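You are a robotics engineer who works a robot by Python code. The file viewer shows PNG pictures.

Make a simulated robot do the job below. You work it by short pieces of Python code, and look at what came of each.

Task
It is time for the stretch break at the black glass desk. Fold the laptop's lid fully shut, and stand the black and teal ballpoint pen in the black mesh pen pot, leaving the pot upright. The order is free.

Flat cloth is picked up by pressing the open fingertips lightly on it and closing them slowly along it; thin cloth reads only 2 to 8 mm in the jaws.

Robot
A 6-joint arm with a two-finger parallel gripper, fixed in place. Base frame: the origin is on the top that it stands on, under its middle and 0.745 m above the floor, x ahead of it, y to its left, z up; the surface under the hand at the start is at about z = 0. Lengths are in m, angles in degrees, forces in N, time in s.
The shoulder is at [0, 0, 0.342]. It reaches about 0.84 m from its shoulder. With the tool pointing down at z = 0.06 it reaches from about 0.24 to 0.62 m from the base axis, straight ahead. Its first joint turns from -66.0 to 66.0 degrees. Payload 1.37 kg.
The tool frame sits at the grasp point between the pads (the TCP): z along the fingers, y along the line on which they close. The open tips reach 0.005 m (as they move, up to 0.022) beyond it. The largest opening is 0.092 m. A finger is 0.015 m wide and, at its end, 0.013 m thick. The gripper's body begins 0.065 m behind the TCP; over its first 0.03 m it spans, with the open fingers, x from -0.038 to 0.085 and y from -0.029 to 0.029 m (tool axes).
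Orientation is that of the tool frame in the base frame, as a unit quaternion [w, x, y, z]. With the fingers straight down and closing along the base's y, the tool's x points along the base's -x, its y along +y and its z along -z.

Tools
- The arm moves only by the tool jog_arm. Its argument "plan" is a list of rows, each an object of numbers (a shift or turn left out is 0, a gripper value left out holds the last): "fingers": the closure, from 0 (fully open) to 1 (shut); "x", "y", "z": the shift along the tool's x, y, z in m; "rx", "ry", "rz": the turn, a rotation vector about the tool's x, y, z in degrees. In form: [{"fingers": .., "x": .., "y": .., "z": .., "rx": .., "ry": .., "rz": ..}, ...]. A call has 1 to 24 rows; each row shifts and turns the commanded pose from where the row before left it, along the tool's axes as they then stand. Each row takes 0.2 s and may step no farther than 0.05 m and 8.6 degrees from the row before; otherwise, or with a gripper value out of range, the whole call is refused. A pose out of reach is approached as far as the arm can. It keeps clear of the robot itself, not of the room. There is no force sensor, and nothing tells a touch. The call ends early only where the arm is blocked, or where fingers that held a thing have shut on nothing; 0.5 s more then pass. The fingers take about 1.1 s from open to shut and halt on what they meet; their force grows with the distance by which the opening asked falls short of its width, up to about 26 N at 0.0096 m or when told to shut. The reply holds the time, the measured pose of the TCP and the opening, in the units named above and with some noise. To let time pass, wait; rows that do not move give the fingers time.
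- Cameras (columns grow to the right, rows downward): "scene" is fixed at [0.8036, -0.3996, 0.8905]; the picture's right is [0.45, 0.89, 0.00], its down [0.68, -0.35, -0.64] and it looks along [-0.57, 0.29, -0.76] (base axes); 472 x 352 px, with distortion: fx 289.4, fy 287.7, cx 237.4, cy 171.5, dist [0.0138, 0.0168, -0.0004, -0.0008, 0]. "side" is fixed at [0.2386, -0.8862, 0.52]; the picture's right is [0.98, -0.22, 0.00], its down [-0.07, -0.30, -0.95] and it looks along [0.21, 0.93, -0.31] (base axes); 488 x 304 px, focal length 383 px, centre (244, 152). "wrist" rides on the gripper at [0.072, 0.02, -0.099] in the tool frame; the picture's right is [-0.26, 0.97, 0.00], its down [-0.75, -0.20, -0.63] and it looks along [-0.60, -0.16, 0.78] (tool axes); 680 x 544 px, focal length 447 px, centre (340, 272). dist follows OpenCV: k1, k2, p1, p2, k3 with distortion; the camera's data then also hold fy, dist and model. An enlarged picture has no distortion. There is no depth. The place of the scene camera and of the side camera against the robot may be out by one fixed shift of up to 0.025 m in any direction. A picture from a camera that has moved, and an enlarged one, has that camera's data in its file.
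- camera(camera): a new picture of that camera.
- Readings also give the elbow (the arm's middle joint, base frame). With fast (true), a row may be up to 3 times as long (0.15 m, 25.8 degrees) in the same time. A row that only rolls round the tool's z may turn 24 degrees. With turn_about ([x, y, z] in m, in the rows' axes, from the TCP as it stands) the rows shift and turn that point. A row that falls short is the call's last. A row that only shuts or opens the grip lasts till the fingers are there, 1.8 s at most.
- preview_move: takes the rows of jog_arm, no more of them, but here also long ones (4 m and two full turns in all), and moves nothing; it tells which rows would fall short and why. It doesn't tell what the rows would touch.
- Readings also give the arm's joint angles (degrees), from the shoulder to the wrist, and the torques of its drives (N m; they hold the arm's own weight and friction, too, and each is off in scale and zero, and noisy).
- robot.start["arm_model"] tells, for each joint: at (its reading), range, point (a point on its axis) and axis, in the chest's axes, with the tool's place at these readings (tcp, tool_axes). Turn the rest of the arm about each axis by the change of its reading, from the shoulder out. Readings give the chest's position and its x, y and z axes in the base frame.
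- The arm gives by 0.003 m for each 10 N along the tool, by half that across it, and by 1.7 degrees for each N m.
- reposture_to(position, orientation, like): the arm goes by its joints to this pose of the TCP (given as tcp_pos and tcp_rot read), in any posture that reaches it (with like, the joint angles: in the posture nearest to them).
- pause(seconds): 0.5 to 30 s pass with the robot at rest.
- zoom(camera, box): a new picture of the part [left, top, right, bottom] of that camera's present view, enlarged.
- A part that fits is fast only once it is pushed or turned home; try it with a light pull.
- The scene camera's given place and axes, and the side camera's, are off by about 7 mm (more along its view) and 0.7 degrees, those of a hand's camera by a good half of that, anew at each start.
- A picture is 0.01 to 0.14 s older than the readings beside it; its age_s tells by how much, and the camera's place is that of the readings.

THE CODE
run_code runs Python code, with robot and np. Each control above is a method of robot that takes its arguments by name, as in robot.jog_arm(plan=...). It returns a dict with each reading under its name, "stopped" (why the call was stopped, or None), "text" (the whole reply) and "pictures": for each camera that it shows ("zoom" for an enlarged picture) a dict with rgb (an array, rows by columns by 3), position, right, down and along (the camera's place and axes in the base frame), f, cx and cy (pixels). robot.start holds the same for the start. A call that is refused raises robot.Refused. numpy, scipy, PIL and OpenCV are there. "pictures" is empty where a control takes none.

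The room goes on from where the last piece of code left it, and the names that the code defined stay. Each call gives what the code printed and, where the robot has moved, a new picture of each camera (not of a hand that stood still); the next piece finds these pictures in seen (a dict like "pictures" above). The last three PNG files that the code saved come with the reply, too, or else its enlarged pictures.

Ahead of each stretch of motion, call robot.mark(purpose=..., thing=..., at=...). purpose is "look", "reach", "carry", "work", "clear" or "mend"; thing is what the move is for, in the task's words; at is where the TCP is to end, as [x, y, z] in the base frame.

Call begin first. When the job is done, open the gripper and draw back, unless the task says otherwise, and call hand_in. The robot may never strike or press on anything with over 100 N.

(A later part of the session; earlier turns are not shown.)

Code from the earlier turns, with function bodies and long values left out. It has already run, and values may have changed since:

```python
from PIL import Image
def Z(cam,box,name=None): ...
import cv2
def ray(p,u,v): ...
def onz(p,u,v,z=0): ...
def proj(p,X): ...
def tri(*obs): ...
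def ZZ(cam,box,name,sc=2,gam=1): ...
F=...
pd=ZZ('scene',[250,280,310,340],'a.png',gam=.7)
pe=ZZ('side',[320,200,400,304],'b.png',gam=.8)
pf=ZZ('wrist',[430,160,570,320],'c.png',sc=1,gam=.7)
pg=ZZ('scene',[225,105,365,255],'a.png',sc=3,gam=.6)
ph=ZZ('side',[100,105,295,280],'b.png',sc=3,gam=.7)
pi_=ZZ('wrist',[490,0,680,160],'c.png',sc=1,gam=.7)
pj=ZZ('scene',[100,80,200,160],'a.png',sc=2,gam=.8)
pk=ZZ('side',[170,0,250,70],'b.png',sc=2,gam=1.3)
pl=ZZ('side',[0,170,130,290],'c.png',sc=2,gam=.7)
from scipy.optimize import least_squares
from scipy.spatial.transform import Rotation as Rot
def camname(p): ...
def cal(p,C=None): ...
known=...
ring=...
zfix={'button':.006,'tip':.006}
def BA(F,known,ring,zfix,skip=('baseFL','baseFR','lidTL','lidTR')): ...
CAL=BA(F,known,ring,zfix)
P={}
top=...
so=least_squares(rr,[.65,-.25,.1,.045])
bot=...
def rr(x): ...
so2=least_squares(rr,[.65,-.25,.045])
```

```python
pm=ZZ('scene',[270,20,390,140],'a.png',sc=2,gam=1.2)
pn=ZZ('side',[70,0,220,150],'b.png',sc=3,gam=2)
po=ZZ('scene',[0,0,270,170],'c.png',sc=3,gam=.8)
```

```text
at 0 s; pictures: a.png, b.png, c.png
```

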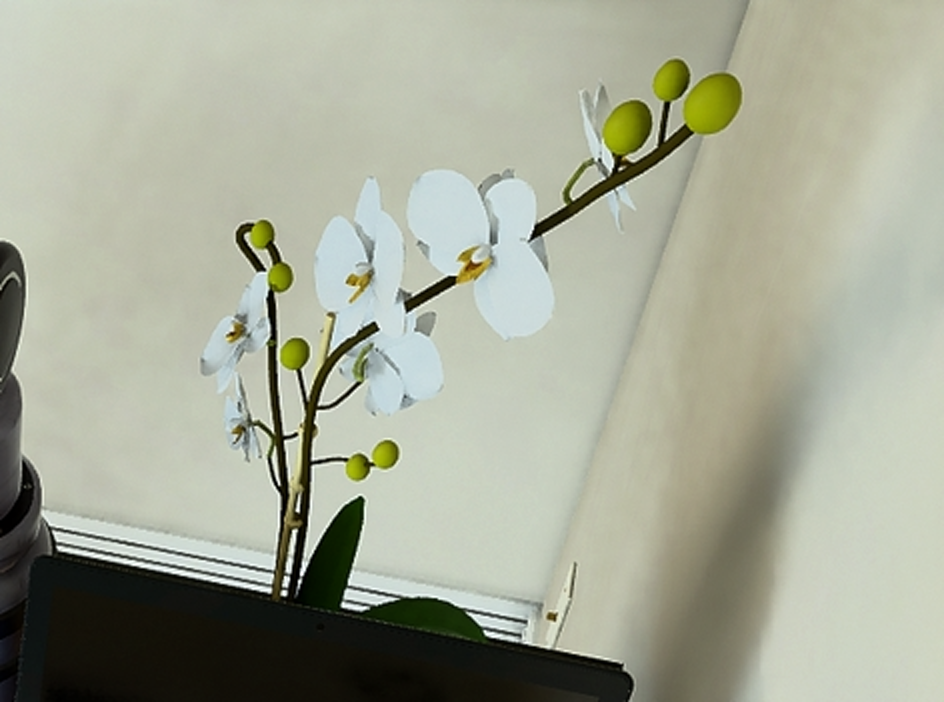

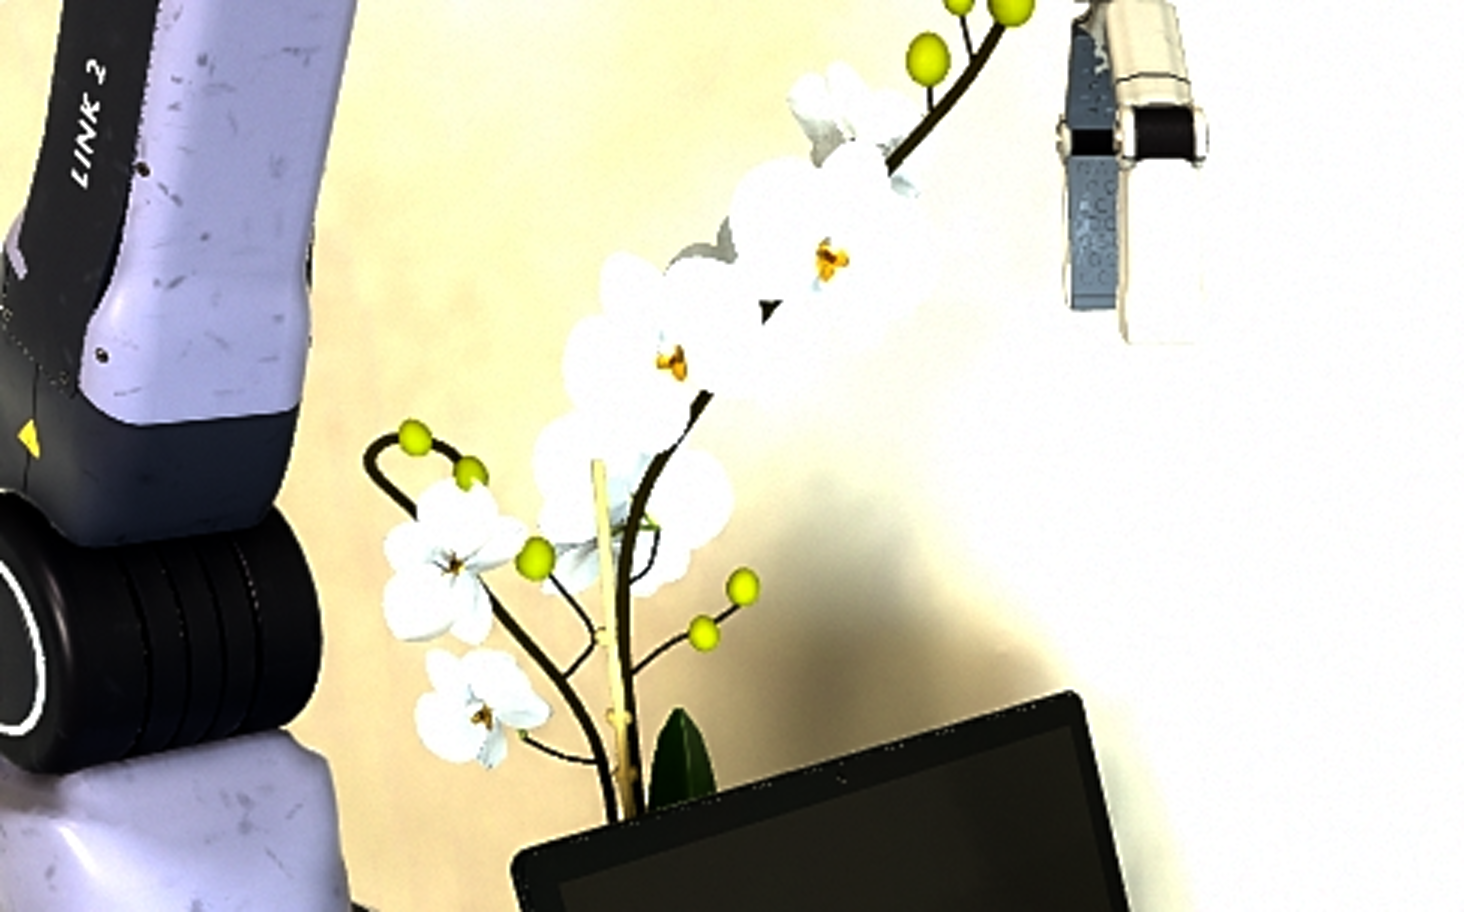

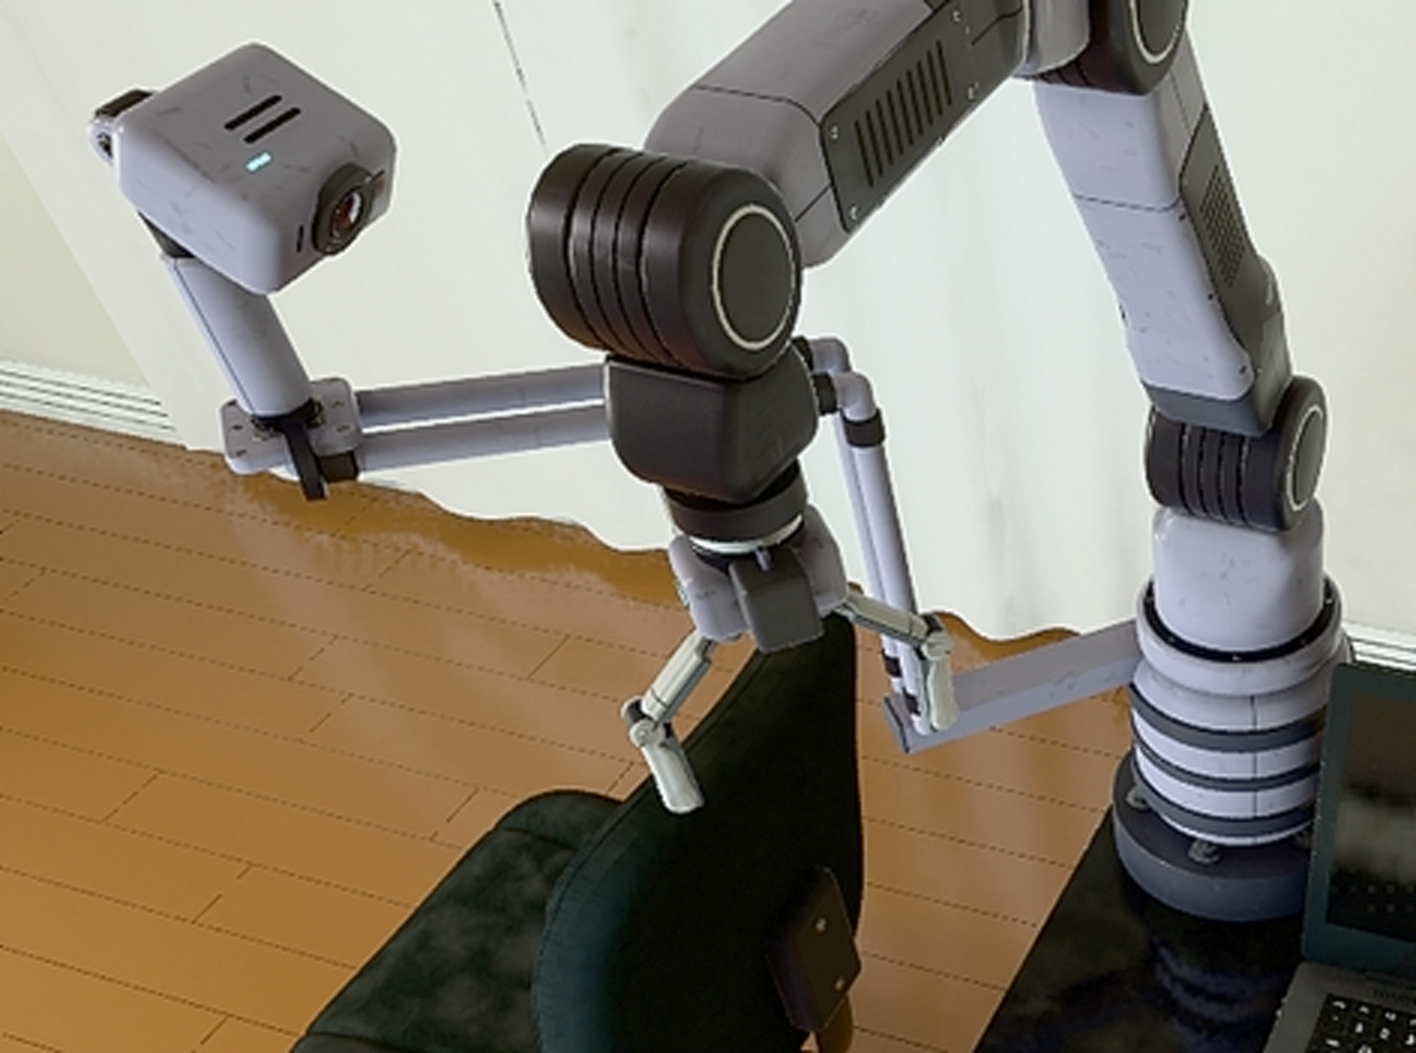

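```python
hd=np.array([0.7065,0.7077,0]);fd=np.array([0.7077,-0.7065,0]);up=np.array([0,0,1.])
O={'bud1':[(pm,713,103),(pn,1010,2)],'bud2':[(pm,627,127),(pn,928,59)],'fl1':[(pm,474,262),(pn,829,259)],'fl2':[(pm,358,283),(pn,673,362)],
'b3':[(pm,385,454),(pn,743,586)],'b4':[(pm,294,353),(pn,535,558)],'b5':[(pm,262,234),(pn,415,437)],'b6':[(pm,280,276),(pn,470,472)],'fl3':[(pm,235,332),(pn,453,567)],'fl4':[(pm,238,433),(pn,483,716)],'leaf':[(pm,361,497),(pn,680,709)],'stick':[(pm,331,315),(pn,598,461)]}
for k,o in O.items():
    t=tri(*[(cal(p),u,v) for p,u,v in o]);print(k,t,'h,f',round(t[0]@hd,3),round(t[0]@fd,3))
for k,X in P.items():print(k,'h,f,z',round(X@hd,4),round(X@fd,4),X[2])
sc0=cal(robot.start['pictures']['scene'])
for uv in[(352,160),(341,260),(333,345)]:
    X=onz(sc0,*uv);print('desk edge',X.round(3),X@hd,X@fd)
AM=robot.start['arm_model'];CH=np.array([0,0,.3416])
idx=[0,1,3,4,5,6]
def fk(q,pts=False):
    R=np.eye(3);t=np.zeros(3);ps=[]
    for i,a in zip(idx,q):
        ax=np.array(AM['axis'][i]);ax/=np.linalg.norm(ax);p=np.array(AM['point'][i])
        ps.append(R@p+t+CH)
        Ri=Rot.from_rotvec(ax*np.radians(a-AM['at'][i])).as_matrix()
        t=t+R@(p-Ri@p);R=R@Ri
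    T=(R@np.array(AM['tcp'])+t+CH,R@np.array(AM['tool_axes']).T)
    return (T,ps) if pts else T
def ik(p,R,q0):
    def r(q):
        a,B=fk(q);return np.r_[(a-p)*5,Rot.from_matrix(B@R.T).as_rotvec()]
    s=least_squares(r,q0);return s.x,np.linalg.norm(s.fun)
def toolR(z,x):
    z=np.array(z,float);z/=np.linalg.norm(z);x=np.array(x,float);x=x-z*(x@z);x/=np.linalg.norm(x);return np.array([x,np.cross(z,x),z]).T
q0=np.array(robot.start['joint angles'])[idx]
for h in(.22,.25,.27,.3):
  for tilt in (0,15,30):
    z=-up*np.cos(np.radians(tilt))+hd*np.sin(np.radians(tilt))
    for zz in (.3,.24):
        q,e=ik(h*hd+.04*fd+zz*up,toolR(z,-hd),q0);print(h,tilt,zz,q.round(0),round(e,4))
```

```text
bud1 (array([0.3298, 0.191 , 0.56  ]), [0.0003, 0.0003]) h,f 0.368 0.098
bud2 (array([0.2942, 0.1873, 0.5364]), [0.0001, 0.0001]) h,f 0.34 0.076
fl1 (array([0.2476, 0.1672, 0.4561]), [0.0004, 0.0004]) h,f 0.293 0.057
fl2 (array([0.1813, 0.1577, 0.4146]), [0.0004, 0.0004]) h,f 0.24 0.017
b3 (array([0.2021, 0.1833, 0.3151]), [0.0003, 0.0003]) h,f 0.273 0.014
b4 (array([0.1157, 0.1793, 0.331 ]), [0.0002, 0.0002]) h,f 0.209 -0.045
b5 (array([0.0727, 0.1772, 0.3837]), [0.0002, 0.0002]) h,f 0.177 -0.074
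b6 (array([0.0932, 0.1782, 0.3683]), [0.0004, 0.0004]) h,f 0.192 -0.06
fl3 (array([0.0841, 0.1597, 0.3319]), [0.0006, 0.0006]) h,f 0.172 -0.053
fl4 (array([0.0889, 0.169 , 0.2642]), [0.0006, 0.0006]) h,f 0.182 -0.056
leaf (array([0.169 , 0.2047, 0.2563]), [0.0002, 0.0002]) h,f 0.264 -0.025
stick (array([0.1459, 0.175 , 0.3724]), [0.0001, 0.0001]) h,f 0.227 -0.02
button h,f,z 0.1671 0.3875 0.0058
tip h,f,z 0.2636 0.4904 0.0059
notecorner h,f,z 0.1313 0.4239 0.0191
scrTL h,f,z 0.1045 0.0806 0.2311
scrTR h,f,z 0.4157 0.0803 0.2321
scrBL h,f,z 0.1052 0.1242 0.0552
scrBR h,f,z 0.4172 0.1239 0.0553
cam h,f,z 0.2605 0.0785 0.2402
power h,f,z 0.4175 0.174 0.0178
kbTL h,f,z 0.1186 0.1577 0.0173
kbBL h,f,z 0.1186 0.265 0.017
kbBR h,f,z 0.4026 0.2639 0.0168
kbTR h,f,z 0.4029 0.1565 0.0171
padTL h,f,z 0.2078 0.2819 0.0173
padTR h,f,z 0.3129 0.2812 0.0169
padBR h,f,z 0.3128 0.3504 0.0173
padBL h,f,z 0.2084 0.3497 0.0148
baseFL h,f,z 0.0895 0.3662 0.015
baseFR h,f,z 0.432 0.3658 0.0144
lidTL h,f,z 0.0892 0.0735 0.2464
lidTR h,f,z 0.4301 0.0747 0.2484
desk edge [0.287 0.383 0.   ] 0.4736783512585595 -0.06741088417933375
desk edge [0.604 0.062 0.   ] 0.47050235615078595 0.3841657116702158
desk edge [ 0.776 -0.11   0.   ] 0.47082722942201466 0.626811305139593
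0.22 0 0.3 [-35.  -0. 143.   0.  37. -10.] 0.0
0.22 0 0.24 [-35.  11. 149.   0.  20. -10.] 0.0
0.22 15 0.3 [-32.  -7. 152.  10.  20. -22.] 0.0
0.22 15 0.24 [ -32.    7.  159.   99.    3. -112.] 0.0
0.22 30 0.3 [ -27.  -10.  161.   89.    9. -105.] 0.0
0.22 30 0.24 [ -27.   10.  169.  161.   29. -179.] 0.0
0.25 0 0.3 [-36.   4. 138.   0.  38.  -9.] 0.0
0.25 0 0.24 [-36.  14. 143.   0.  23.  -9.] 0.0
0.25 15 0.3 [-34.  -2. 147.   8.  20. -19.] 0.0
0.25 15 0.24 [-34.  10. 153.  58.   3. -69.] 0.0
0.25 30 0.3 [ -30.   -5.  157.   96.    7. -109.] 0.0
0.25 30 0.24 [ -30.   12.  163.  163.   25. -177.] 0.0
0.27 0 0.3 [-37.   7. 134.   0.  39.  -8.] 0.0
0.27 0 0.24 [-37.  16. 139.   0.  24.  -8.] 0.0
0.27 15 0.3 [-35.   1. 144.   8.  21. -17.] 0.0
0.27 15 0.24 [-35.  12. 149.  37.   4. -47.] 0.0
0.27 30 0.3 [ -32.   -2.  154.   97.    7. -109.] 0.0
0.27 30 0.24 [ -32.   13.  160.  163.   23. -176.] 0.0
0.3 0 0.3 [-37.  11. 129.   0.  41.  -8.] 0.0
0.3 0 0.24 [-37.  19. 134.   0.  27.  -8.] 0.0
0.3 15 0.3 [-36.   5. 139.   6.  22. -15.] 0.0
0.3 15 0.24 [-36.  15. 144.  21.   7. -30.] 0.0
0.3 30 0.3 [ -34.    2.  149.   93.    6. -102.] 0.0
0.3 30 0.24 [ -34.   15.  154.  163.   20. -174.] 0.0
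at 0 s; pictures: none, as the robot has not moved
```

```python
from scipy.spatial.transform import Slerp
from scipy.interpolate import CubicSpline
def W(h,f,z): return h*hd+f*fd+z*up
def q2R(q): return Rot.from_quat([q[1],q[2],q[3],q[0]]).as_matrix()
cmd=[np.array([0.3079,-0.3401,0.4666]),toolR([0,0,-1],[-1,0,0])]
def rows_of(poses,start=None,fing=None):
    p,R=start or cmd;out=[]
    for i,(p2,R2) in enumerate(poses):
        d=R.T@(p2-p);r=np.degrees(Rot.from_matrix(R.T@R2).as_rotvec())
        row=dict(zip(['x','y','z','rx','ry','rz'],map(float,np.r_[d,r])))
        if fing is not None and fing[i] is not None: row['fingers']=float(fing[i])
        out.append(row);p,R=p2,R2
    return out
def stat(rows): return len(rows),max(np.linalg.norm([r['x'],r['y'],r['z']]) for r in rows).round(4),max(np.linalg.norm([r['rx'],r['ry'],r['rz']]) for r in rows).round(2)
def go(poses,fing=None):
    global cmd,last
    last=robot.jog_arm(plan=rows_of(poses,fing=fing))
    cmd=[poses[-1][0].copy(),poses[-1][1].copy()]
    print(last['text']);print('stopped',last['stopped'],'err mm',((np.array(last['tcp_pos'])-cmd[0])*1000).round(1),'deg',np.degrees(Rot.from_matrix(q2R(last['tcp_rot'])@cmd[1].T).as_rotvec()).round(2))
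    return last
def bez(Ps,t):
    Ps=[np.array(p,float) for p in Ps]
    while len(Ps)>1: Ps=[(1-t)*a+t*b for a,b in zip(Ps,Ps[1:])]
    return Ps[0]
def timed(fun,n,ra=.2,rb=.3,wrot=.05/8.6):
    ts=np.linspace(0,1,400);ps=[fun(t) for t in ts]
    ds=[np.hypot(np.linalg.norm(b[0]-a[0]),wrot*np.degrees(Rot.from_matrix(a[1].T@b[1]).magnitude())) for a,b in zip(ps,ps[1:])]
    S=np.r_[0,np.cumsum(ds)];u=(np.arange(n)+.5)/n
    v=np.minimum(1,np.minimum(u/max(ra,1e-6),(1-u)/max(rb,1e-6)));s=np.cumsum(v)/v.sum()*S[-1]
    return [fun(t) for t in np.interp(s,S,ts)]
def sm(t): t=min(1,max(0,t));return t*t*(3-2*t)
def slerp(A,B,t): return A@Rot.from_rotvec(Rot.from_matrix(A.T@B).as_rotvec()*t).as_matrix()
HG=np.array([.131,.0195]);LL=.235;TB=.004
def lidpose(th,psi,s=.028,gap=0,h=.205,w=.013):
    th_,ps=np.radians([th,psi]);u=np.array([np.cos(th_),np.sin(th_)]);n=np.array([-u[1],u[0]]);a=np.array([np.cos(ps),np.sin(ps)]);m=np.array([-a[1],a[0]])
    E=HG+LL*u+TB*n;rc=.004
    if th>=psi: T=E-s*a+(w+gap)*m
    else: T=E-(s-rc)*u+(rc+gap)*n+(w-rc)*m-rc*a
    c=T+.022*a
    return W(h,*c),toolR(-W(0,*a),-hd)
OR=[(tri(*[(cal(p),u,v) for p,u,v in o])[0],.042 if k[:2]=='fl' else .012) for k,o in O.items()]
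def segd(X,a,b):
    t=np.clip((X-a)@(b-a)/((b-a)@(b-a)+1e-12),0,1);return np.linalg.norm(X-a-t*(b-a))
def check(poses,q,every=2):
    for i,(p,R) in enumerate(poses):
        q,e=ik(p,R,q);_,ps=fk(q,True)
        caps=[(ps[1],ps[2],.06),(ps[3],ps[4],.048),(ps[4],p-.08*R[:,2],.045),(p-.08*R[:,2],p+.02*R[:,2],.02),(p+R@[.072,.02,-.099],p+R@[0,0,-.099],.035)]
        cl=min(segd(X,a,b)-r-r2 for X,r in OR for a,b,r2 in caps)
        if i%every==0 or i==len(poses)-1: print(i,p.round(3),'hf',round(p@hd,3),round(p@fd,3),q.round(0),round(e,4),'orchid',round(cl,3))
    return q
pH,RH=lidpose(103.9,60,gap=.009)
c0=[c.copy() for c in cmd]
def appr(t): return bez([c0[0],W(.19,.36,.42),pH-.17*RH[:,2],pH-.07*RH[:,2],pH],t),slerp(c0[1],RH,sm(t/.7))
A=timed(appr,20,.2,.55)
qh=check(A,q0,1);print(stat(rows_of(A)))
print(robot.preview_move(plan=rows_of(A))['text'])
pq=ZZ('side',[125,215,175,250],'a.png',sc=2,gam=.6)
pr=ZZ('side',[100,128,140,158],'b.png',sc=2,gam=.6)
ps_=ZZ('side',[190,250,240,282],'c.png',sc=2,gam=.6)
```

```text
0 [ 0.31  -0.334  0.465] hf -0.017 0.455 [ 47.  24.  72.   0.  84. -47.] 0.0 orchid 0.079
1 [ 0.316 -0.315  0.461] hf 0.0 0.446 [ 45.  22.  75.   0.  83. -45.] 0.0 orchid 0.079
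2 [ 0.324 -0.284  0.455] hf 0.028 0.43 [ 41.  20.  80.   0.  81. -43.] 0.0 orchid 0.079
3 [ 0.329 -0.241  0.446] hf 0.062 0.403 [ 37.  17.  86.   1.  79. -40.] 0.0 orchid 0.079
4 [ 0.329 -0.195  0.437] hf 0.094 0.371 [ 32.  14.  92.   3.  78. -40.] 0.0 orchid 0.079
5 [ 0.324 -0.154  0.427] hf 0.12 0.338 [ 28.  12.  97.   5.  77. -41.] 0.0 orchid 0.079
6 [ 0.316 -0.116  0.418] hf 0.141 0.305 [ 24.  11. 102.   7.  77. -43.] 0.0 orchid 0.079
7 [ 0.305 -0.081  0.408] hf 0.158 0.273 [ 20.   9. 107.   9.  77. -45.] 0.0 orchid 0.079
8 [ 0.291 -0.048  0.397] hf 0.172 0.24 [ 17.   8. 111.  12.  76. -49.] 0.0 orchid 0.079
9 [ 0.277 -0.019  0.385] hf 0.182 0.209 [ 13.   8. 115.  14.  76. -52.] 0.0 orchid 0.079
10 [0.262 0.007 0.372] hf 0.19 0.18 [ 10.   8. 119.  16.  74. -55.] 0.0 orchid 0.079
11 [0.247 0.031 0.358] hf 0.196 0.153 [  7.   8. 123.  19.  72. -58.] 0.0 orchid 0.079
12 [0.231 0.053 0.341] hf 0.2 0.126 [  3.   8. 128.  21.  68. -60.] 0.0 orchid 0.063
13 [0.215 0.072 0.322] hf 0.203 0.102 [ -1.   9. 133.  24.  63. -60.] 0.0 orchid 0.045
14 [0.203 0.086 0.303] hf 0.204 0.083 [ -4.  10. 137.  27.  57. -61.] 0.0 orchid 0.033
15 [0.194 0.096 0.285] hf 0.205 0.069 [ -6.  12. 140.  29.  52. -62.] 0.0 orchid 0.028
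16 [0.187 0.103 0.271] hf 0.205 0.06 [ -8.  14. 142.  32.  49. -64.] 0.0 orchid 0.027
17 [0.183 0.107 0.261] hf 0.205 0.054 [ -9.  15. 143.  34.  46. -66.] 0.0 orchid 0.027
18 [0.18  0.11  0.255] hf 0.205 0.05 [ -9.  16. 144.  36.  44. -67.] 0.0 orchid 0.027
19 [0.179 0.111 0.252] hf 0.205 0.049 [-10.  16. 145.  36.  44. -67.] 0.0 orchid 0.027
(20, np.float64(0.0467), np.float64(6.7))
every row is in reach
at 0 s; pictures: scene, wrist, side, a.png, b.png, c.png
```

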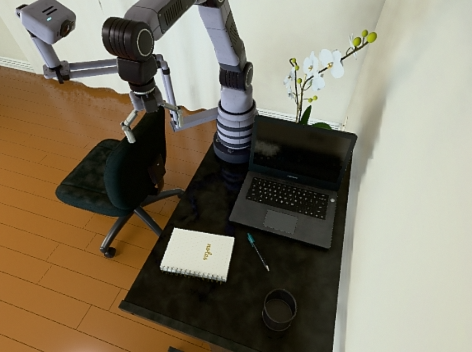

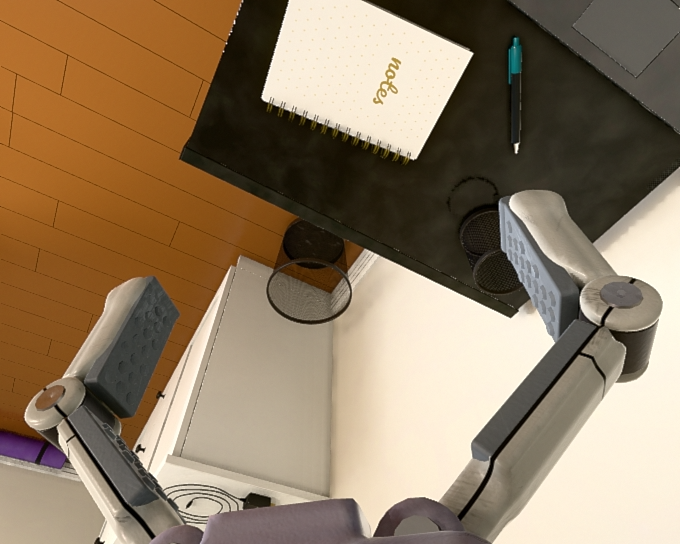

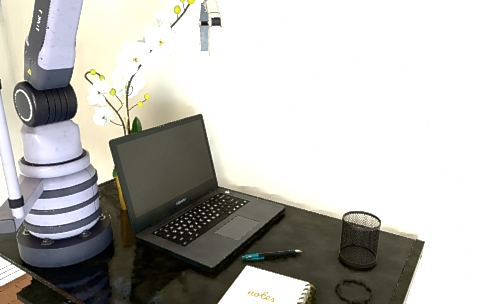

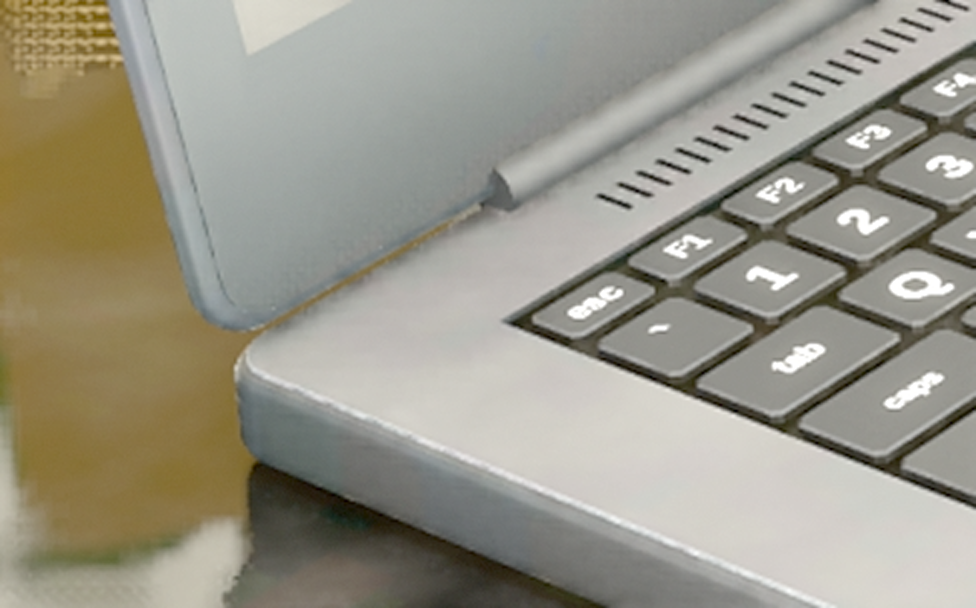

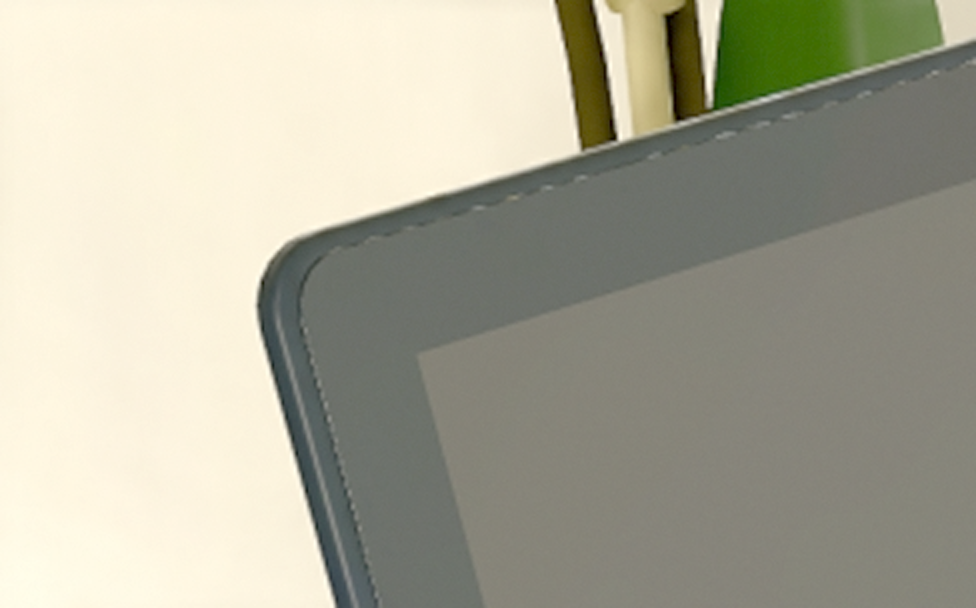

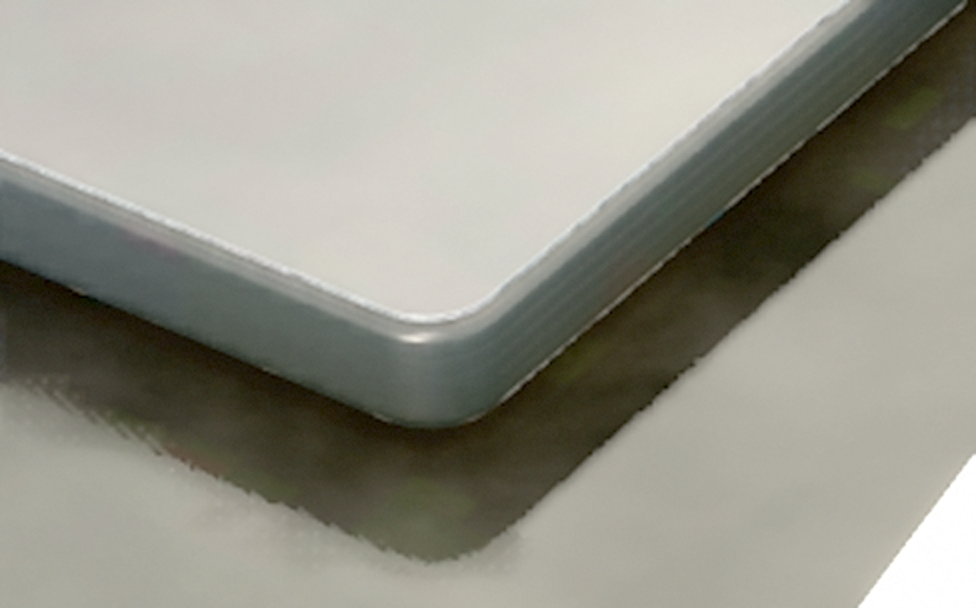

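```python
def onh(p,u,v,h):
    o,d=ray(cal(p),u,v);X=o+d*(h-o@hd)/(d@hd);return np.array([X@fd,X[2]]).round(4)
print('lid side back/front',onh(pr,300,480,.0892),onh(pr,343,480,.0892),onh(pq,150,140,.0892),onh(pq,176,140,.0892))
pH,RH=lidpose(103.9,58,gap=.009,h=.2)
pP=pH-.045*RH[:,2]
def appr(t): return bez([c0[0],W(.18,.36,.42),pP-.11*RH[:,2]+.02*fd,pP-.03*RH[:,2]+.01*fd,pP],t),slerp(c0[1],RH,sm(t/.75))
A=timed(appr,17,.2,.45)
qh=check(A,q0,4);print(stat(rows_of(A)))
print(robot.preview_move(plan=rows_of(A+[(pH,RH)]))['text'])
robot.mark(purpose='reach',thing="laptop's lid",at=pH.tolist())
r=go(A,fing=[min(1,(i+1)/7) for i in range(len(A))])
t1=ZZ('side',[80,20,240,180],'a.png',sc=2,gam=1.2)
t2=ZZ('scene',[240,30,380,150],'b.png',sc=2,gam=.9)
```

```text
lid side back/front [0.0768 0.2199] [0.0843 0.2213] [0.1212 0.048 ] [0.1266 0.0496]
0 [ 0.31  -0.333  0.465] hf -0.016 0.455 [ 47.  24.  72.   0.  84. -47.] 0.0 orchid 0.079
4 [ 0.326 -0.179  0.43 ] hf 0.103 0.357 [ 31.  13.  95.   3.  77. -40.] 0.0 orchid 0.079
8 [ 0.283 -0.036  0.385] hf 0.174 0.226 [ 16.   9. 114.  13.  75. -50.] 0.0 orchid 0.079
12 [0.222 0.059 0.329] hf 0.198 0.115 [  3.  10. 130.  23.  66. -62.] 0.0 orchid 0.061
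16 [0.193 0.09  0.291] hf 0.2 0.073 [ -4.  12. 139.  29.  55. -63.] 0.0 orchid 0.032
(17, np.float64(0.0502), np.float64(6.91))
every row is in reach
Traceback (most recent call last):
  File "code10", line 12, in <module>
    r=go(A,fing=[min(1,(i+1)/7) for i in range(len(A))])
  File "code9", line 18, in go
    last=robot.jog_arm(plan=rows_of(poses,fing=fing))
Refused: row 4 steps farther than a row can; nothing moved
at 0 s; pictures: scene, wrist, side
```

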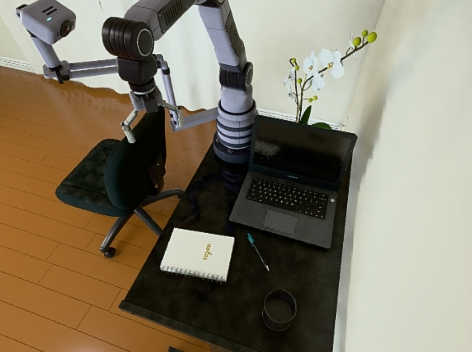

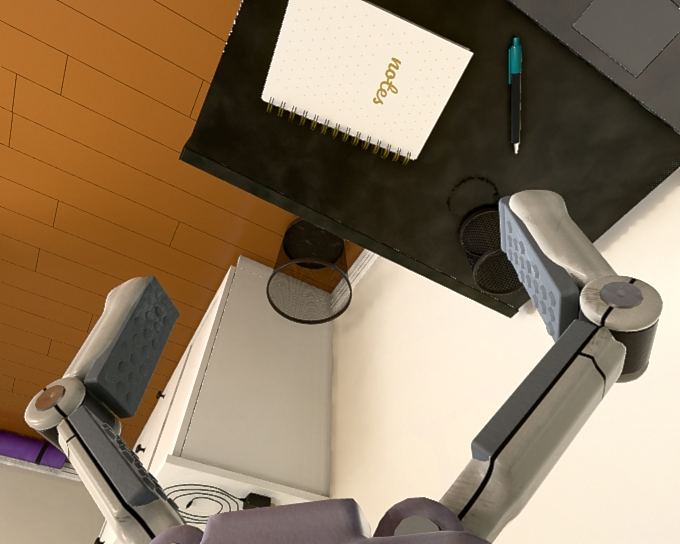

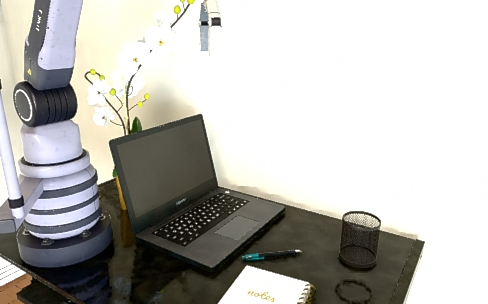

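```python
A=timed(appr,18,.2,.45);print(stat(rows_of(A)))
robot.mark(purpose='reach',thing="laptop's lid",at=pH.tolist())
r=go(A,fing=[min(1,(i+1)/7) for i in range(len(A))])
t1=ZZ('side',[80,20,240,180],'a.png',sc=2,gam=1.2)
t2=ZZ('scene',[240,30,380,150],'b.png',sc=2,gam=.9)
```

```text
(18, np.float64(0.0467), np.float64(6.57))
time: 4.0
tcp_pos: [0.1926, 0.0907, 0.2938]
tcp_rot: [-0.104, -0.368, 0.888, 0.254]
width: 0.0
joint angles: [-3.8, 11.4, 0.0, 139.1, 28.9, 55.5, -63.3]
joint torques: [-0.37, -4.75, -0.01, -1.75, 0.3, 0.44, -0.04]
elbow: [0.0987, 0.005, 0.6901]
joints allow a turn about the tool's z of: [230.0, -110.0]
chest position: [-0.0007, -0.0002, 0.341]
chest axes: [[1.0, 0.0, 0.0], [0.0, 1.0, 0.0], [0.0, 0.0, 1.0]]
stopped None err mm [-0.1  0.5  2.4] deg [ 0.   -0.18 -0.07]
at 4 s; pictures: scene, wrist, side, a.png, b.png
```

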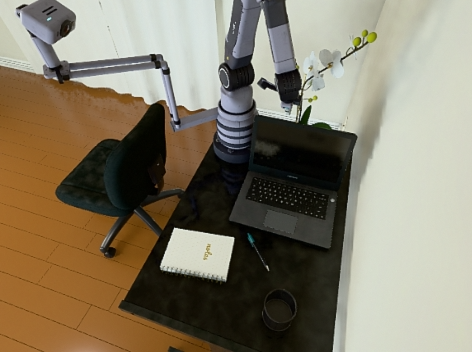

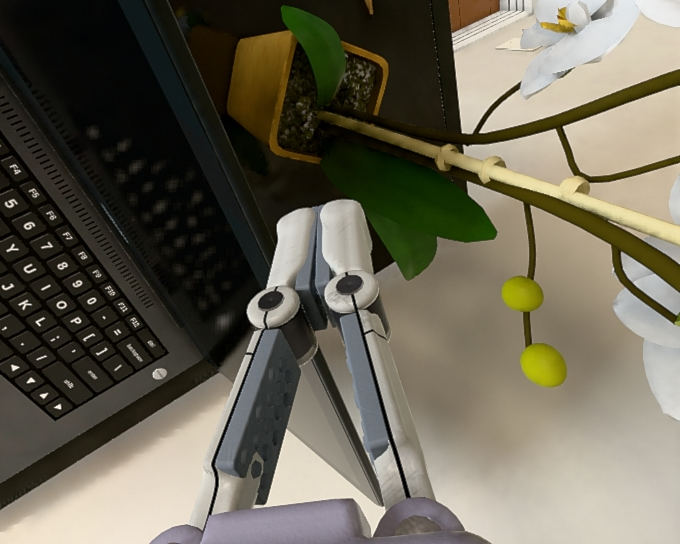

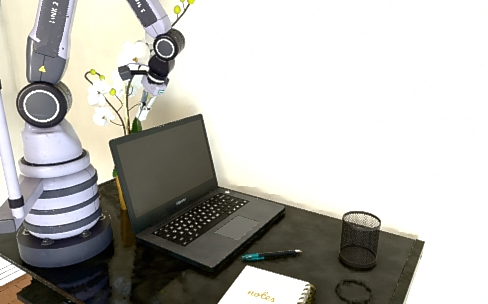

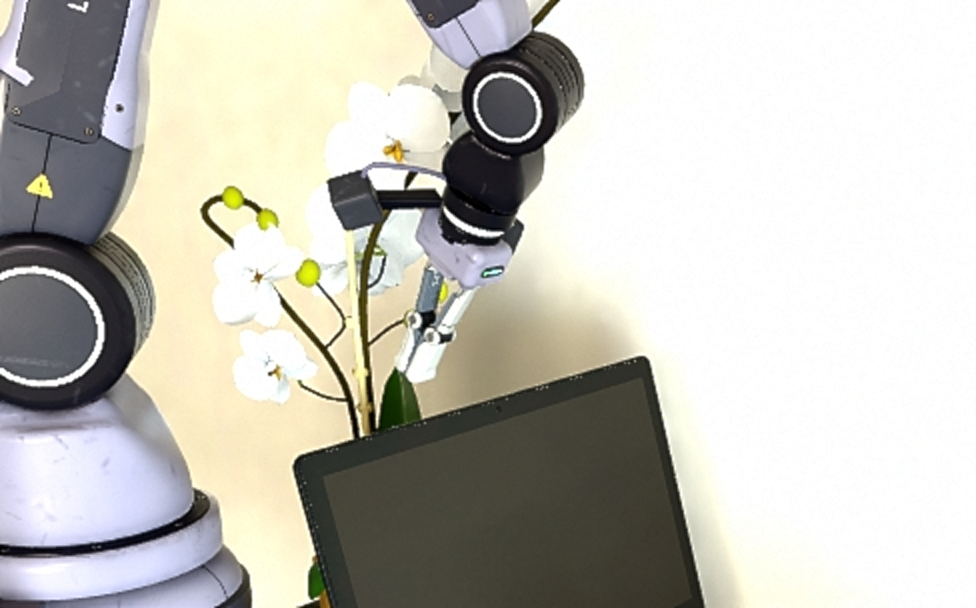

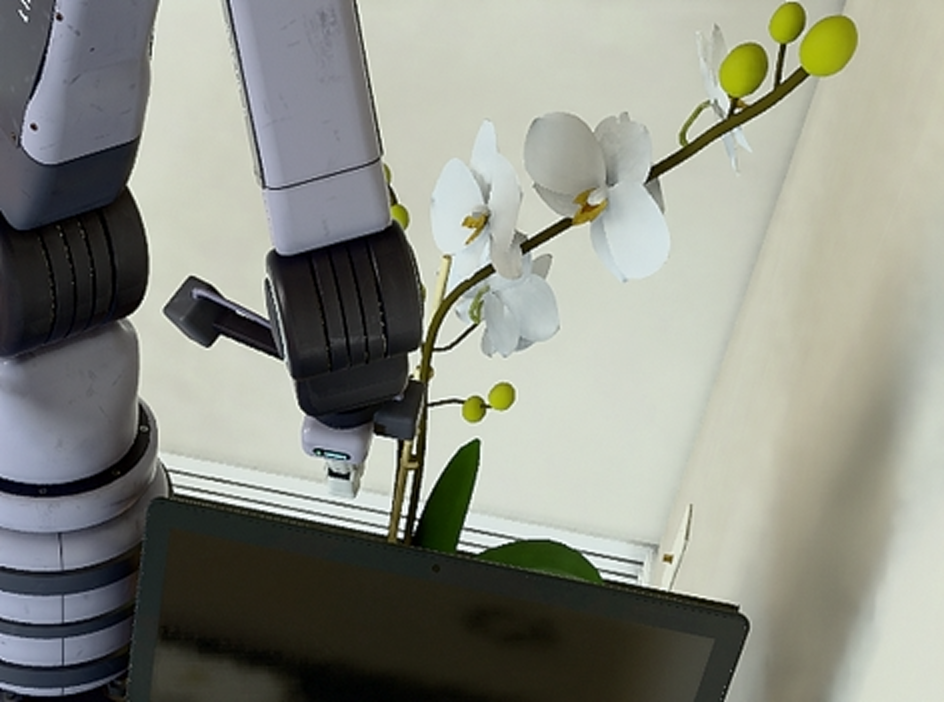

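```python
def lidpts(th,t=TB):
    th=np.radians(th);u=np.array([np.cos(th),np.sin(th)]);n=np.array([-u[1],u[0]]);E=HG+LL*u+t*n;B=HG+t*n
    return [W(h,*E) for h in np.linspace(.089,.431,18)]+[W(h,*(B+(E-B)*k)) for h in(.089,.431) for k in np.linspace(0,1,10)]
def overlay(p,pts,name,sc=1,gam=.7):
    im=cv2.resize((255*(p['rgb']/255.)**gam).astype(np.uint8),None,fx=sc,fy=sc,interpolation=cv2.INTER_CUBIC);q=cal(p)
    for X in pts:
        if (X-q['position'])@q['along']>0.01:
            u,v=proj(q,X)*sc;cv2.circle(im,(int(u),int(v)),2,(255,0,0),-1)
    Image.fromarray(im).save(name)
pn_=np.array(r['tcp_pos']);Rn=q2R(r['tcp_rot'])
tips=[pn_+Rn@[x,y,.022] for x in(-.0075,.0075) for y in(-.013,0,.013)]
overlay(seen['wrist'],lidpts(103.9)+tips+[P['power'],P['kbBR']]+[x for x,_ in OR],'a.png',2)
overlay(t1,lidpts(103.9)+tips,'b.png',1,1)
def psi_of(th): return 58+(84-58)*sm((103.9-th)/95)
def h_of(th): return .2+.0*sm((103.9-th)/100)
key=[pP,pP*.5+pH*.5+.001*-fd,pH*.9+pP*.1]
ths=np.linspace(102,6,25)
for th in ths: print(round(th),round(psi_of(th)),end='; ')
arc=[lidpose(th,psi_of(th),h=.2,s=.026) for th in ths]
print();qe=check(arc,qh,2)
```

```text
102 58; 98 58; 94 59; 90 60; 86 60; 82 62; 78 63; 74 64; 70 66; 66 67; 62 69; 58 70; 54 72; 50 74; 46 75; 42 77; 38 78; 34 80; 30 81; 26 82; 22 83; 18 83; 14 84; 10 84; 6 84; 
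0 [0.187 0.096 0.252] hf 0.2 0.065 [ -5.  18. 143.  34.  46. -70.] 0.0 orchid 0.046
2 [0.21  0.073 0.257] hf 0.2 0.097 [ -0.  19. 138.  29.  50. -69.] 0.0 orchid 0.069
4 [0.233 0.05  0.257] hf 0.2 0.13 [  3.  20. 134.  25.  51. -69.] 0.0 orchid 0.077
6 [0.256 0.027 0.253] hf 0.2 0.163 [  6.  22. 130.  21.  51. -69.] 0.0 orchid 0.077
8 [0.279 0.004 0.243] hf 0.2 0.194 [  9.  25. 127.  19.  50. -69.] 0.0 orchid 0.078
10 [ 0.298 -0.015  0.231] hf 0.2 0.222 [ 11.  28. 124.  16.  47. -69.] 0.0 orchid 0.078
12 [ 0.316 -0.033  0.216] hf 0.2 0.247 [ 12.  30. 122.  14.  44. -68.] 0.0 orchid 0.078
14 [ 0.332 -0.049  0.198] hf 0.2 0.269 [ 13.  33. 120.  12.  40. -68.] 0.0 orchid 0.078
16 [ 0.346 -0.062  0.176] hf 0.2 0.289 [ 14.  37. 118.  11.  35. -68.] 0.0 orchid 0.077
18 [ 0.357 -0.074  0.152] hf 0.2 0.305 [ 14.  41. 117.   9.  30. -68.] 0.0 orchid 0.077
20 [ 0.367 -0.084  0.126] hf 0.2 0.319 [ 15.  45. 116.   8.  26. -68.] 0.0 orchid 0.077
22 [ 0.374 -0.091  0.098] hf 0.2 0.329 [ 15.  49. 114.   8.  22. -68.] 0.0 orchid 0.077
24 [ 0.378 -0.095  0.069] hf 0.2 0.335 [ 16.  54. 112.   9.  20. -69.] 0.0 orchid 0.077
at 4 s; pictures: a.png, b.png
```

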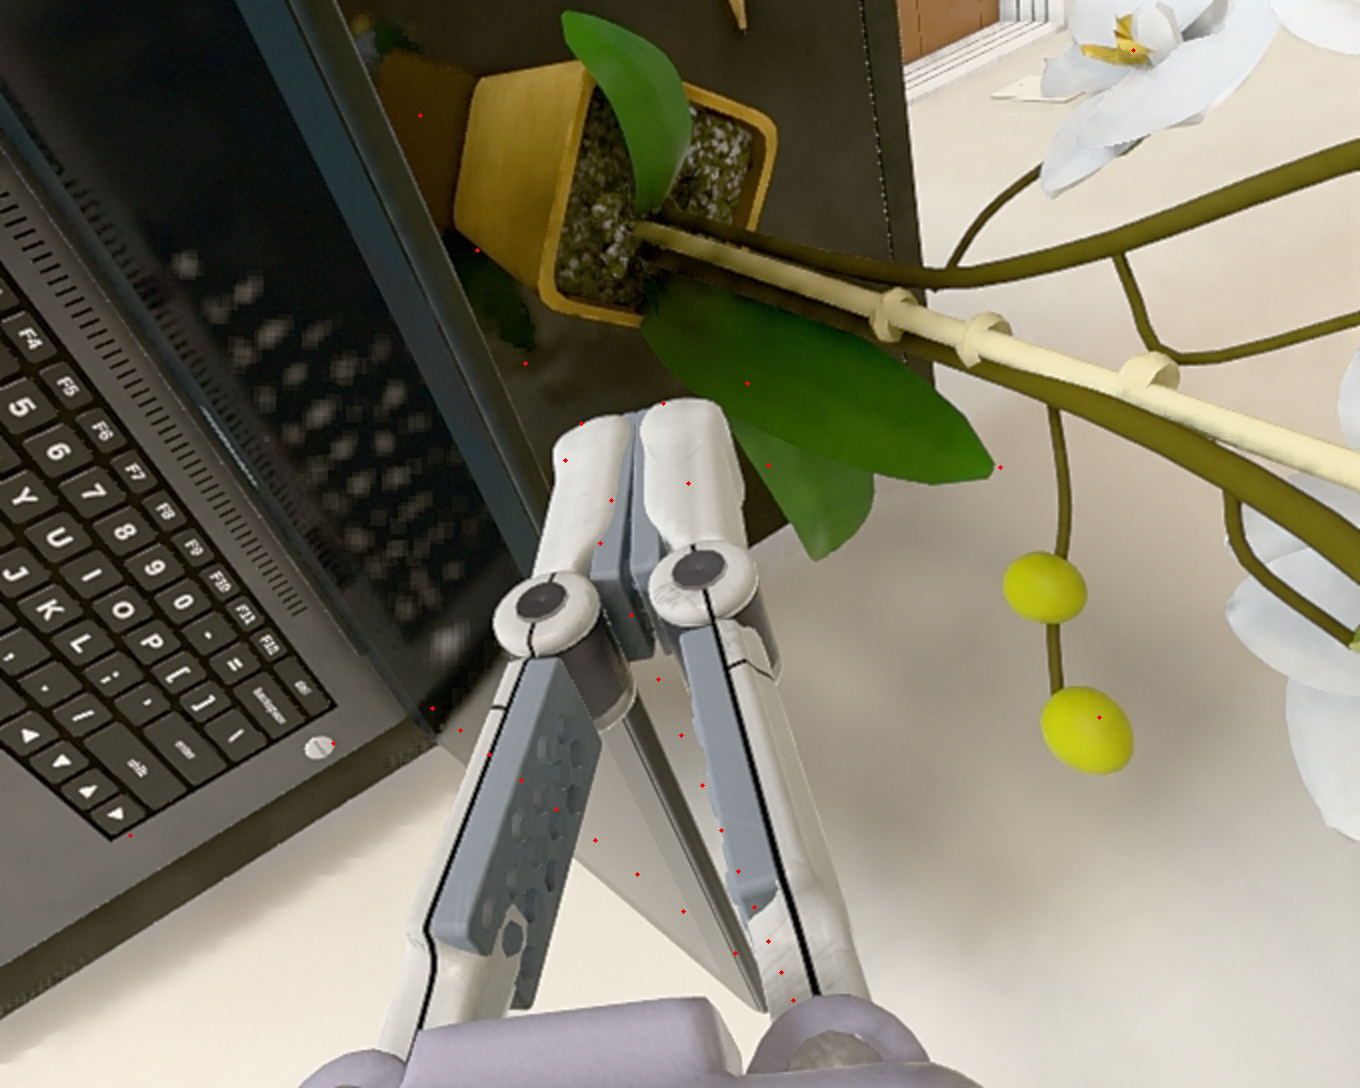

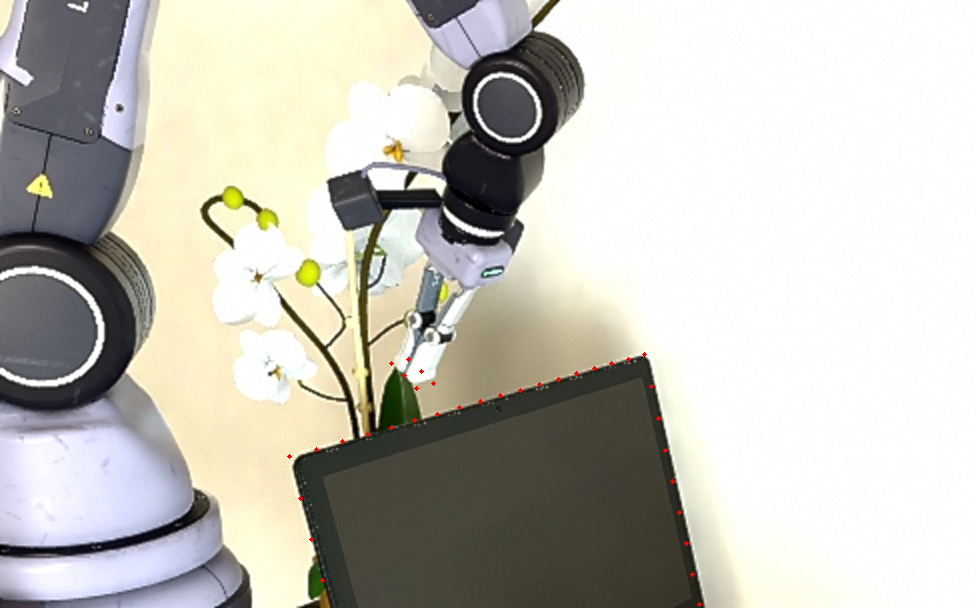

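```python
rr_=robot.camera(camera='wrist');w1=rr_['pictures']['wrist'];print(rr_['text'],w1['position'],w1['along'],seen['wrist']['position'],seen['wrist']['along'])
print('shift',cv2.phaseCorrelate(w1['rgb'].mean(2),seen['wrist']['rgb'].mean(2)))
F['power'].append((w1,319/2,748/2));F['kbBR'].append((w1,113/2,839/2));F['kbTR'].append((w1,336/2,707/2))
F['b3']=O['b3']+[(w1,1087/2,730/2)];F['b3b']=[(pm,357,467),(pn,704,633),(w1,1044/2,587/2)]
w0=robot.start['pictures']['wrist']
R0=q2R(robot.start['tcp_rot']);p0=np.array(robot.start['tcp_pos'])
wt={'position':np.array([.072,.02,-.099]),'right':R0.T@w0['right'],'down':R0.T@w0['down'],'along':R0.T@w0['along'],'f':447.3,'cx':340,'cy':272}
print(R0.T@(w0['position']-p0),Rn.T@(w1['position']-pn_),wt['along'],Rn.T@w1['along'])
KN=[((541/2,600/2),(699/2,569/2)),((52,398),(621,294))]
def BA2(F,skip=('baseFL','baseFR','lidTL','lidTR','padBL')):
    names=[k for k in F if k not in skip]
    X0=np.array([tri(*F[k])[0] for k in names])
    views=sorted({tuple(np.round(p['position'],2)) for k in names for p,u,v in F[k] if camname(p)=='wrist'});nv=len(views);print(views)
    def res(x):
        C={'scene':x[:6],'side':x[6:12],'wrist':x[12:18]};R=x[18];kn=x[19:24];dv=x[24:24+6*nv].reshape(-1,6);X=x[24+6*nv:].reshape(-1,3);r=[]
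        for k,(sp,sr) in {'scene':(.011,.6),'side':(.011,.6),'wrist':(.003,.4)}.items():
            r+=list(C[k][:3]/sp)+list(C[k][3:]/np.radians(sr))
        r+=list((dv[:,:3]/.0007).ravel())+list((dv[:,3:]/np.radians(.12)).ravel())
        def e(p,u,v,P):
            C2=C
            if camname(p)=='wrist' and p is not wt: C2={'wrist':C['wrist']+dv[views.index(tuple(np.round(p['position'],2)))]}
            q=cal(p,C2);return (proj(q,P)-[u,v])/q['f']*((P-q['position'])@q['along'])
        for k,P in zip(names,X):
            for p,u,v in F[k]: r+=list(e(p,u,v,P)/.0006)
            if k in zfix: r.append((P[2]-zfix[k])/.001)
        zs=np.array([P[2] for k,P in zip(names,X) if k[:2] in('kb','pa')]);r+=list((zs-zs.mean())/.001)
        for p,u,v,P,sg in known: r+=list(e(p,u,v,np.array(P))/sg)
        for p,u,v in ring: r.append((np.linalg.norm(onz(cal(p,C),u,v,0)[:2])-R)/.003)
        for i,(a,b) in enumerate(KN):
            r+=list(e(wt,*a,np.array([kn[0],-kn[1+2*i],kn[2+2*i]]))/.0005)+list(e(wt,*b,np.array([kn[0],kn[1+2*i],kn[2+2*i]]))/.0005)
        r.append((kn[0]-.0095)/.001)
        return np.array(r)
    sol=least_squares(res,np.r_[np.zeros(18),.1,.0095,.01,-.01,.055,-.025,np.zeros(6*nv),X0.ravel()],x_scale=.01)
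    x=sol.x;print('cost',sol.cost,len(sol.fun),len(x),'R',x[18],'kn',x[19:24].round(4),'dv',x[24:24+6*nv].round(4))
    return {'scene':x[:6],'side':x[6:12],'wrist':x[12:18]},dict(zip(names,x[24+6*nv:].reshape(-1,3)))
CAL,P2=BA2(F)
for k,c in CAL.items():print(k,c[:3].round(4),np.degrees(c[3:]).round(2))
for k,o in F.items():
    t=tri(*[(cal(p),u,v) for p,u,v in o]);X=P2.get(k,t[0]);P[k]=X;print(k,X.round(4),t[1],round(X@hd,4),round(X@fd,4))
```

```text
taken [0.1662 0.0132 0.3866] [ 0.2346  0.619  -0.7495] [0.1662 0.0132 0.3866] [ 0.2346  0.619  -0.7495]
shift ((0.04639531751320192, -0.019533302781269413), 0.9845476291658054)
[ 0.0723      0.01910156 -0.0992384 ] [ 0.07324945  0.01838298 -0.09803894] [-0.6023     -0.16203687  0.78172564] [-0.60182397 -0.1654797   0.78126359]
[(np.float64(0.17), np.float64(0.01), np.float64(0.39)), (np.float64(0.24), np.float64(-0.32), np.float64(0.57))]
cost 14.559680891562447 160 90 R 0.10319867728329898 kn [ 0.0095  0.0089 -0.022   0.0547 -0.0386] dv [ 0.0003 -0.0001  0.0001  0.0004  0.0014 -0.0004 -0.0001  0.      0.0001
 -0.0003 -0.0013  0.    ]
scene [0.0054 0.0027 0.016 ] [ 0.23 -0.7   0.12]
side [-0.0051  0.0178  0.0131] [-0.18  0.04 -0.33]
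wrist [ 0.0033 -0.0011  0.0051] [ 0.01 -0.   -0.17]
button [ 0.3925 -0.1576  0.0062] [0.0004, 0.0004, 0.0005] 0.1658 0.3891
tip [ 0.5332 -0.1616  0.0058] [0.0005, 0.0003, 0.0007] 0.2624 0.4915
notecorner [ 0.3929 -0.2083  0.0194] [0.0003, 0.0003, 0.0004] 0.1302 0.4253
scrTL [0.1316 0.0151 0.2311] [0.0004, 0.0004] 0.1037 0.0825
scrTR [0.3512 0.2346 0.2319] [0.0002, 0.0002] 0.4142 0.0828
scrBL [ 0.1629 -0.0161  0.0559] [0.0002, 0.0002] 0.1037 0.1267
scrBR [0.383  0.2041 0.0558] [0.0003, 0.0003] 0.415 0.1268
cam [0.2404 0.1267 0.24  ] [0.0001, 0.0001] 0.2595 0.0806
power [0.4185 0.1689 0.0186] [0.0004, 0.0004, 0.0004] 0.4152 0.1768
kbTL [ 0.196  -0.0302  0.0179] [0.0002, 0.0002] 0.1171 0.1601
kbBL [ 0.2716 -0.1058  0.0176] [0.0002, 0.0002] 0.117 0.2669
kbBR [0.4713 0.0956 0.0171] [0.0005, 0.0, 0.0005] 0.4006 0.266
kbTR [0.3959 0.1706 0.0179] [0.0007, 0.0004, 0.0006] 0.4005 0.1597
padTL [ 0.3466 -0.0544  0.0177] [0.0001, 0.0001] 0.2063 0.2837
padTR [0.4203 0.0202 0.0174] [0.0005, 0.0005] 0.3112 0.2832
padBR [ 0.4689 -0.0287  0.0175] [0.0007, 0.0002, 0.0007] 0.311 0.3521
padBL [ 0.3948 -0.1014  0.015 ] [0.0006, 0.0008, 0.0006] 0.2072 0.351
baseFL [ 0.3225 -0.1975  0.0155] [0.0002, 0.0002] 0.0881 0.3678
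baseFR [0.5642 0.0447 0.0147] [0.0, 0.0] 0.4302 0.3677
lidTL [0.1159 0.0093 0.2463] [0.0009, 0.0009] 0.0885 0.0755
lidTR [0.3575 0.2486 0.2482] [0.0008, 0.0008] 0.4285 0.0774
b3 [0.2032 0.181  0.3148] [0.0002, 0.0005, 0.0003] 0.2717 0.0159
b3b [0.1847 0.1801 0.2946] [0.0001, 0.0003, 0.0002] 0.2579 0.0035
at 4 s; pictures: none, as the robot has not moved
```

```python
HG=np.array([.133,.020])
def lp(th,gap=0): return lidpose(th,psi_of(th),h=.2+.015*sm((60-th)/60)*0,s=.026,w=.0135,gap=gap)
pI=lidpose(103.9,58,gap=.008,h=.2,s=.026)[0]
B=[(pP+.011*RH[:,2],RH),(pP+.029*RH[:,2],RH),(pI,RH)]
n=21;u=(np.arange(n)+.5)/n;v=np.minimum(1,np.minimum(.4+u/.25,.15+(1-u)/.3));ths=105-np.cumsum(v)/v.sum()*(105-6)
B+=[lp(th) for th in ths];print(ths.round(1),stat(rows_of(B)))
pv=robot.preview_move(plan=rows_of(B))['text'];print(pv)
assert 'every row' in pv
robot.mark(purpose='work',thing="laptop's lid",at=lp(0)[0].tolist())
r=go(B)
t1=ZZ('side',[125,180,305,290],'a.png',sc=2,gam=.7)
```

```text
[102.2  98.4  93.6  88.   82.4  76.9  71.3  65.7  60.2  54.6  49.   43.5
  37.9  32.3  26.8  21.2  16.4  12.5   9.4   7.3   6. ] (24, np.float64(0.0229), np.float64(2.28))
every row is in reach
time: 9.3
tcp_pos: [0.3795, -0.0973, 0.0701]
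tcp_rot: [-0.02, -0.383, 0.922, 0.05]
width: 0.0
joint angles: [15.9, 54.2, 0.0, 110.9, 8.8, 20.5, -69.3]
joint torques: [-0.49, -9.96, -0.03, -0.76, 0.22, 0.03, -0.12]
elbow: [0.2995, -0.0847, 0.5285]
joints allow a turn about the tool's z of: [240.0, -100.0]
chest position: [-0.0007, -0.0002, 0.341]
chest axes: [[1.0, 0.0, 0.0], [0.0, 1.0, 0.0], [0.0, 0.0, 1.0]]
stopped None err mm [ 0.1 -1.2  1. ] deg [0.18 0.07 0.06]
at 9 s; pictures: scene, wrist, side, a.png
```

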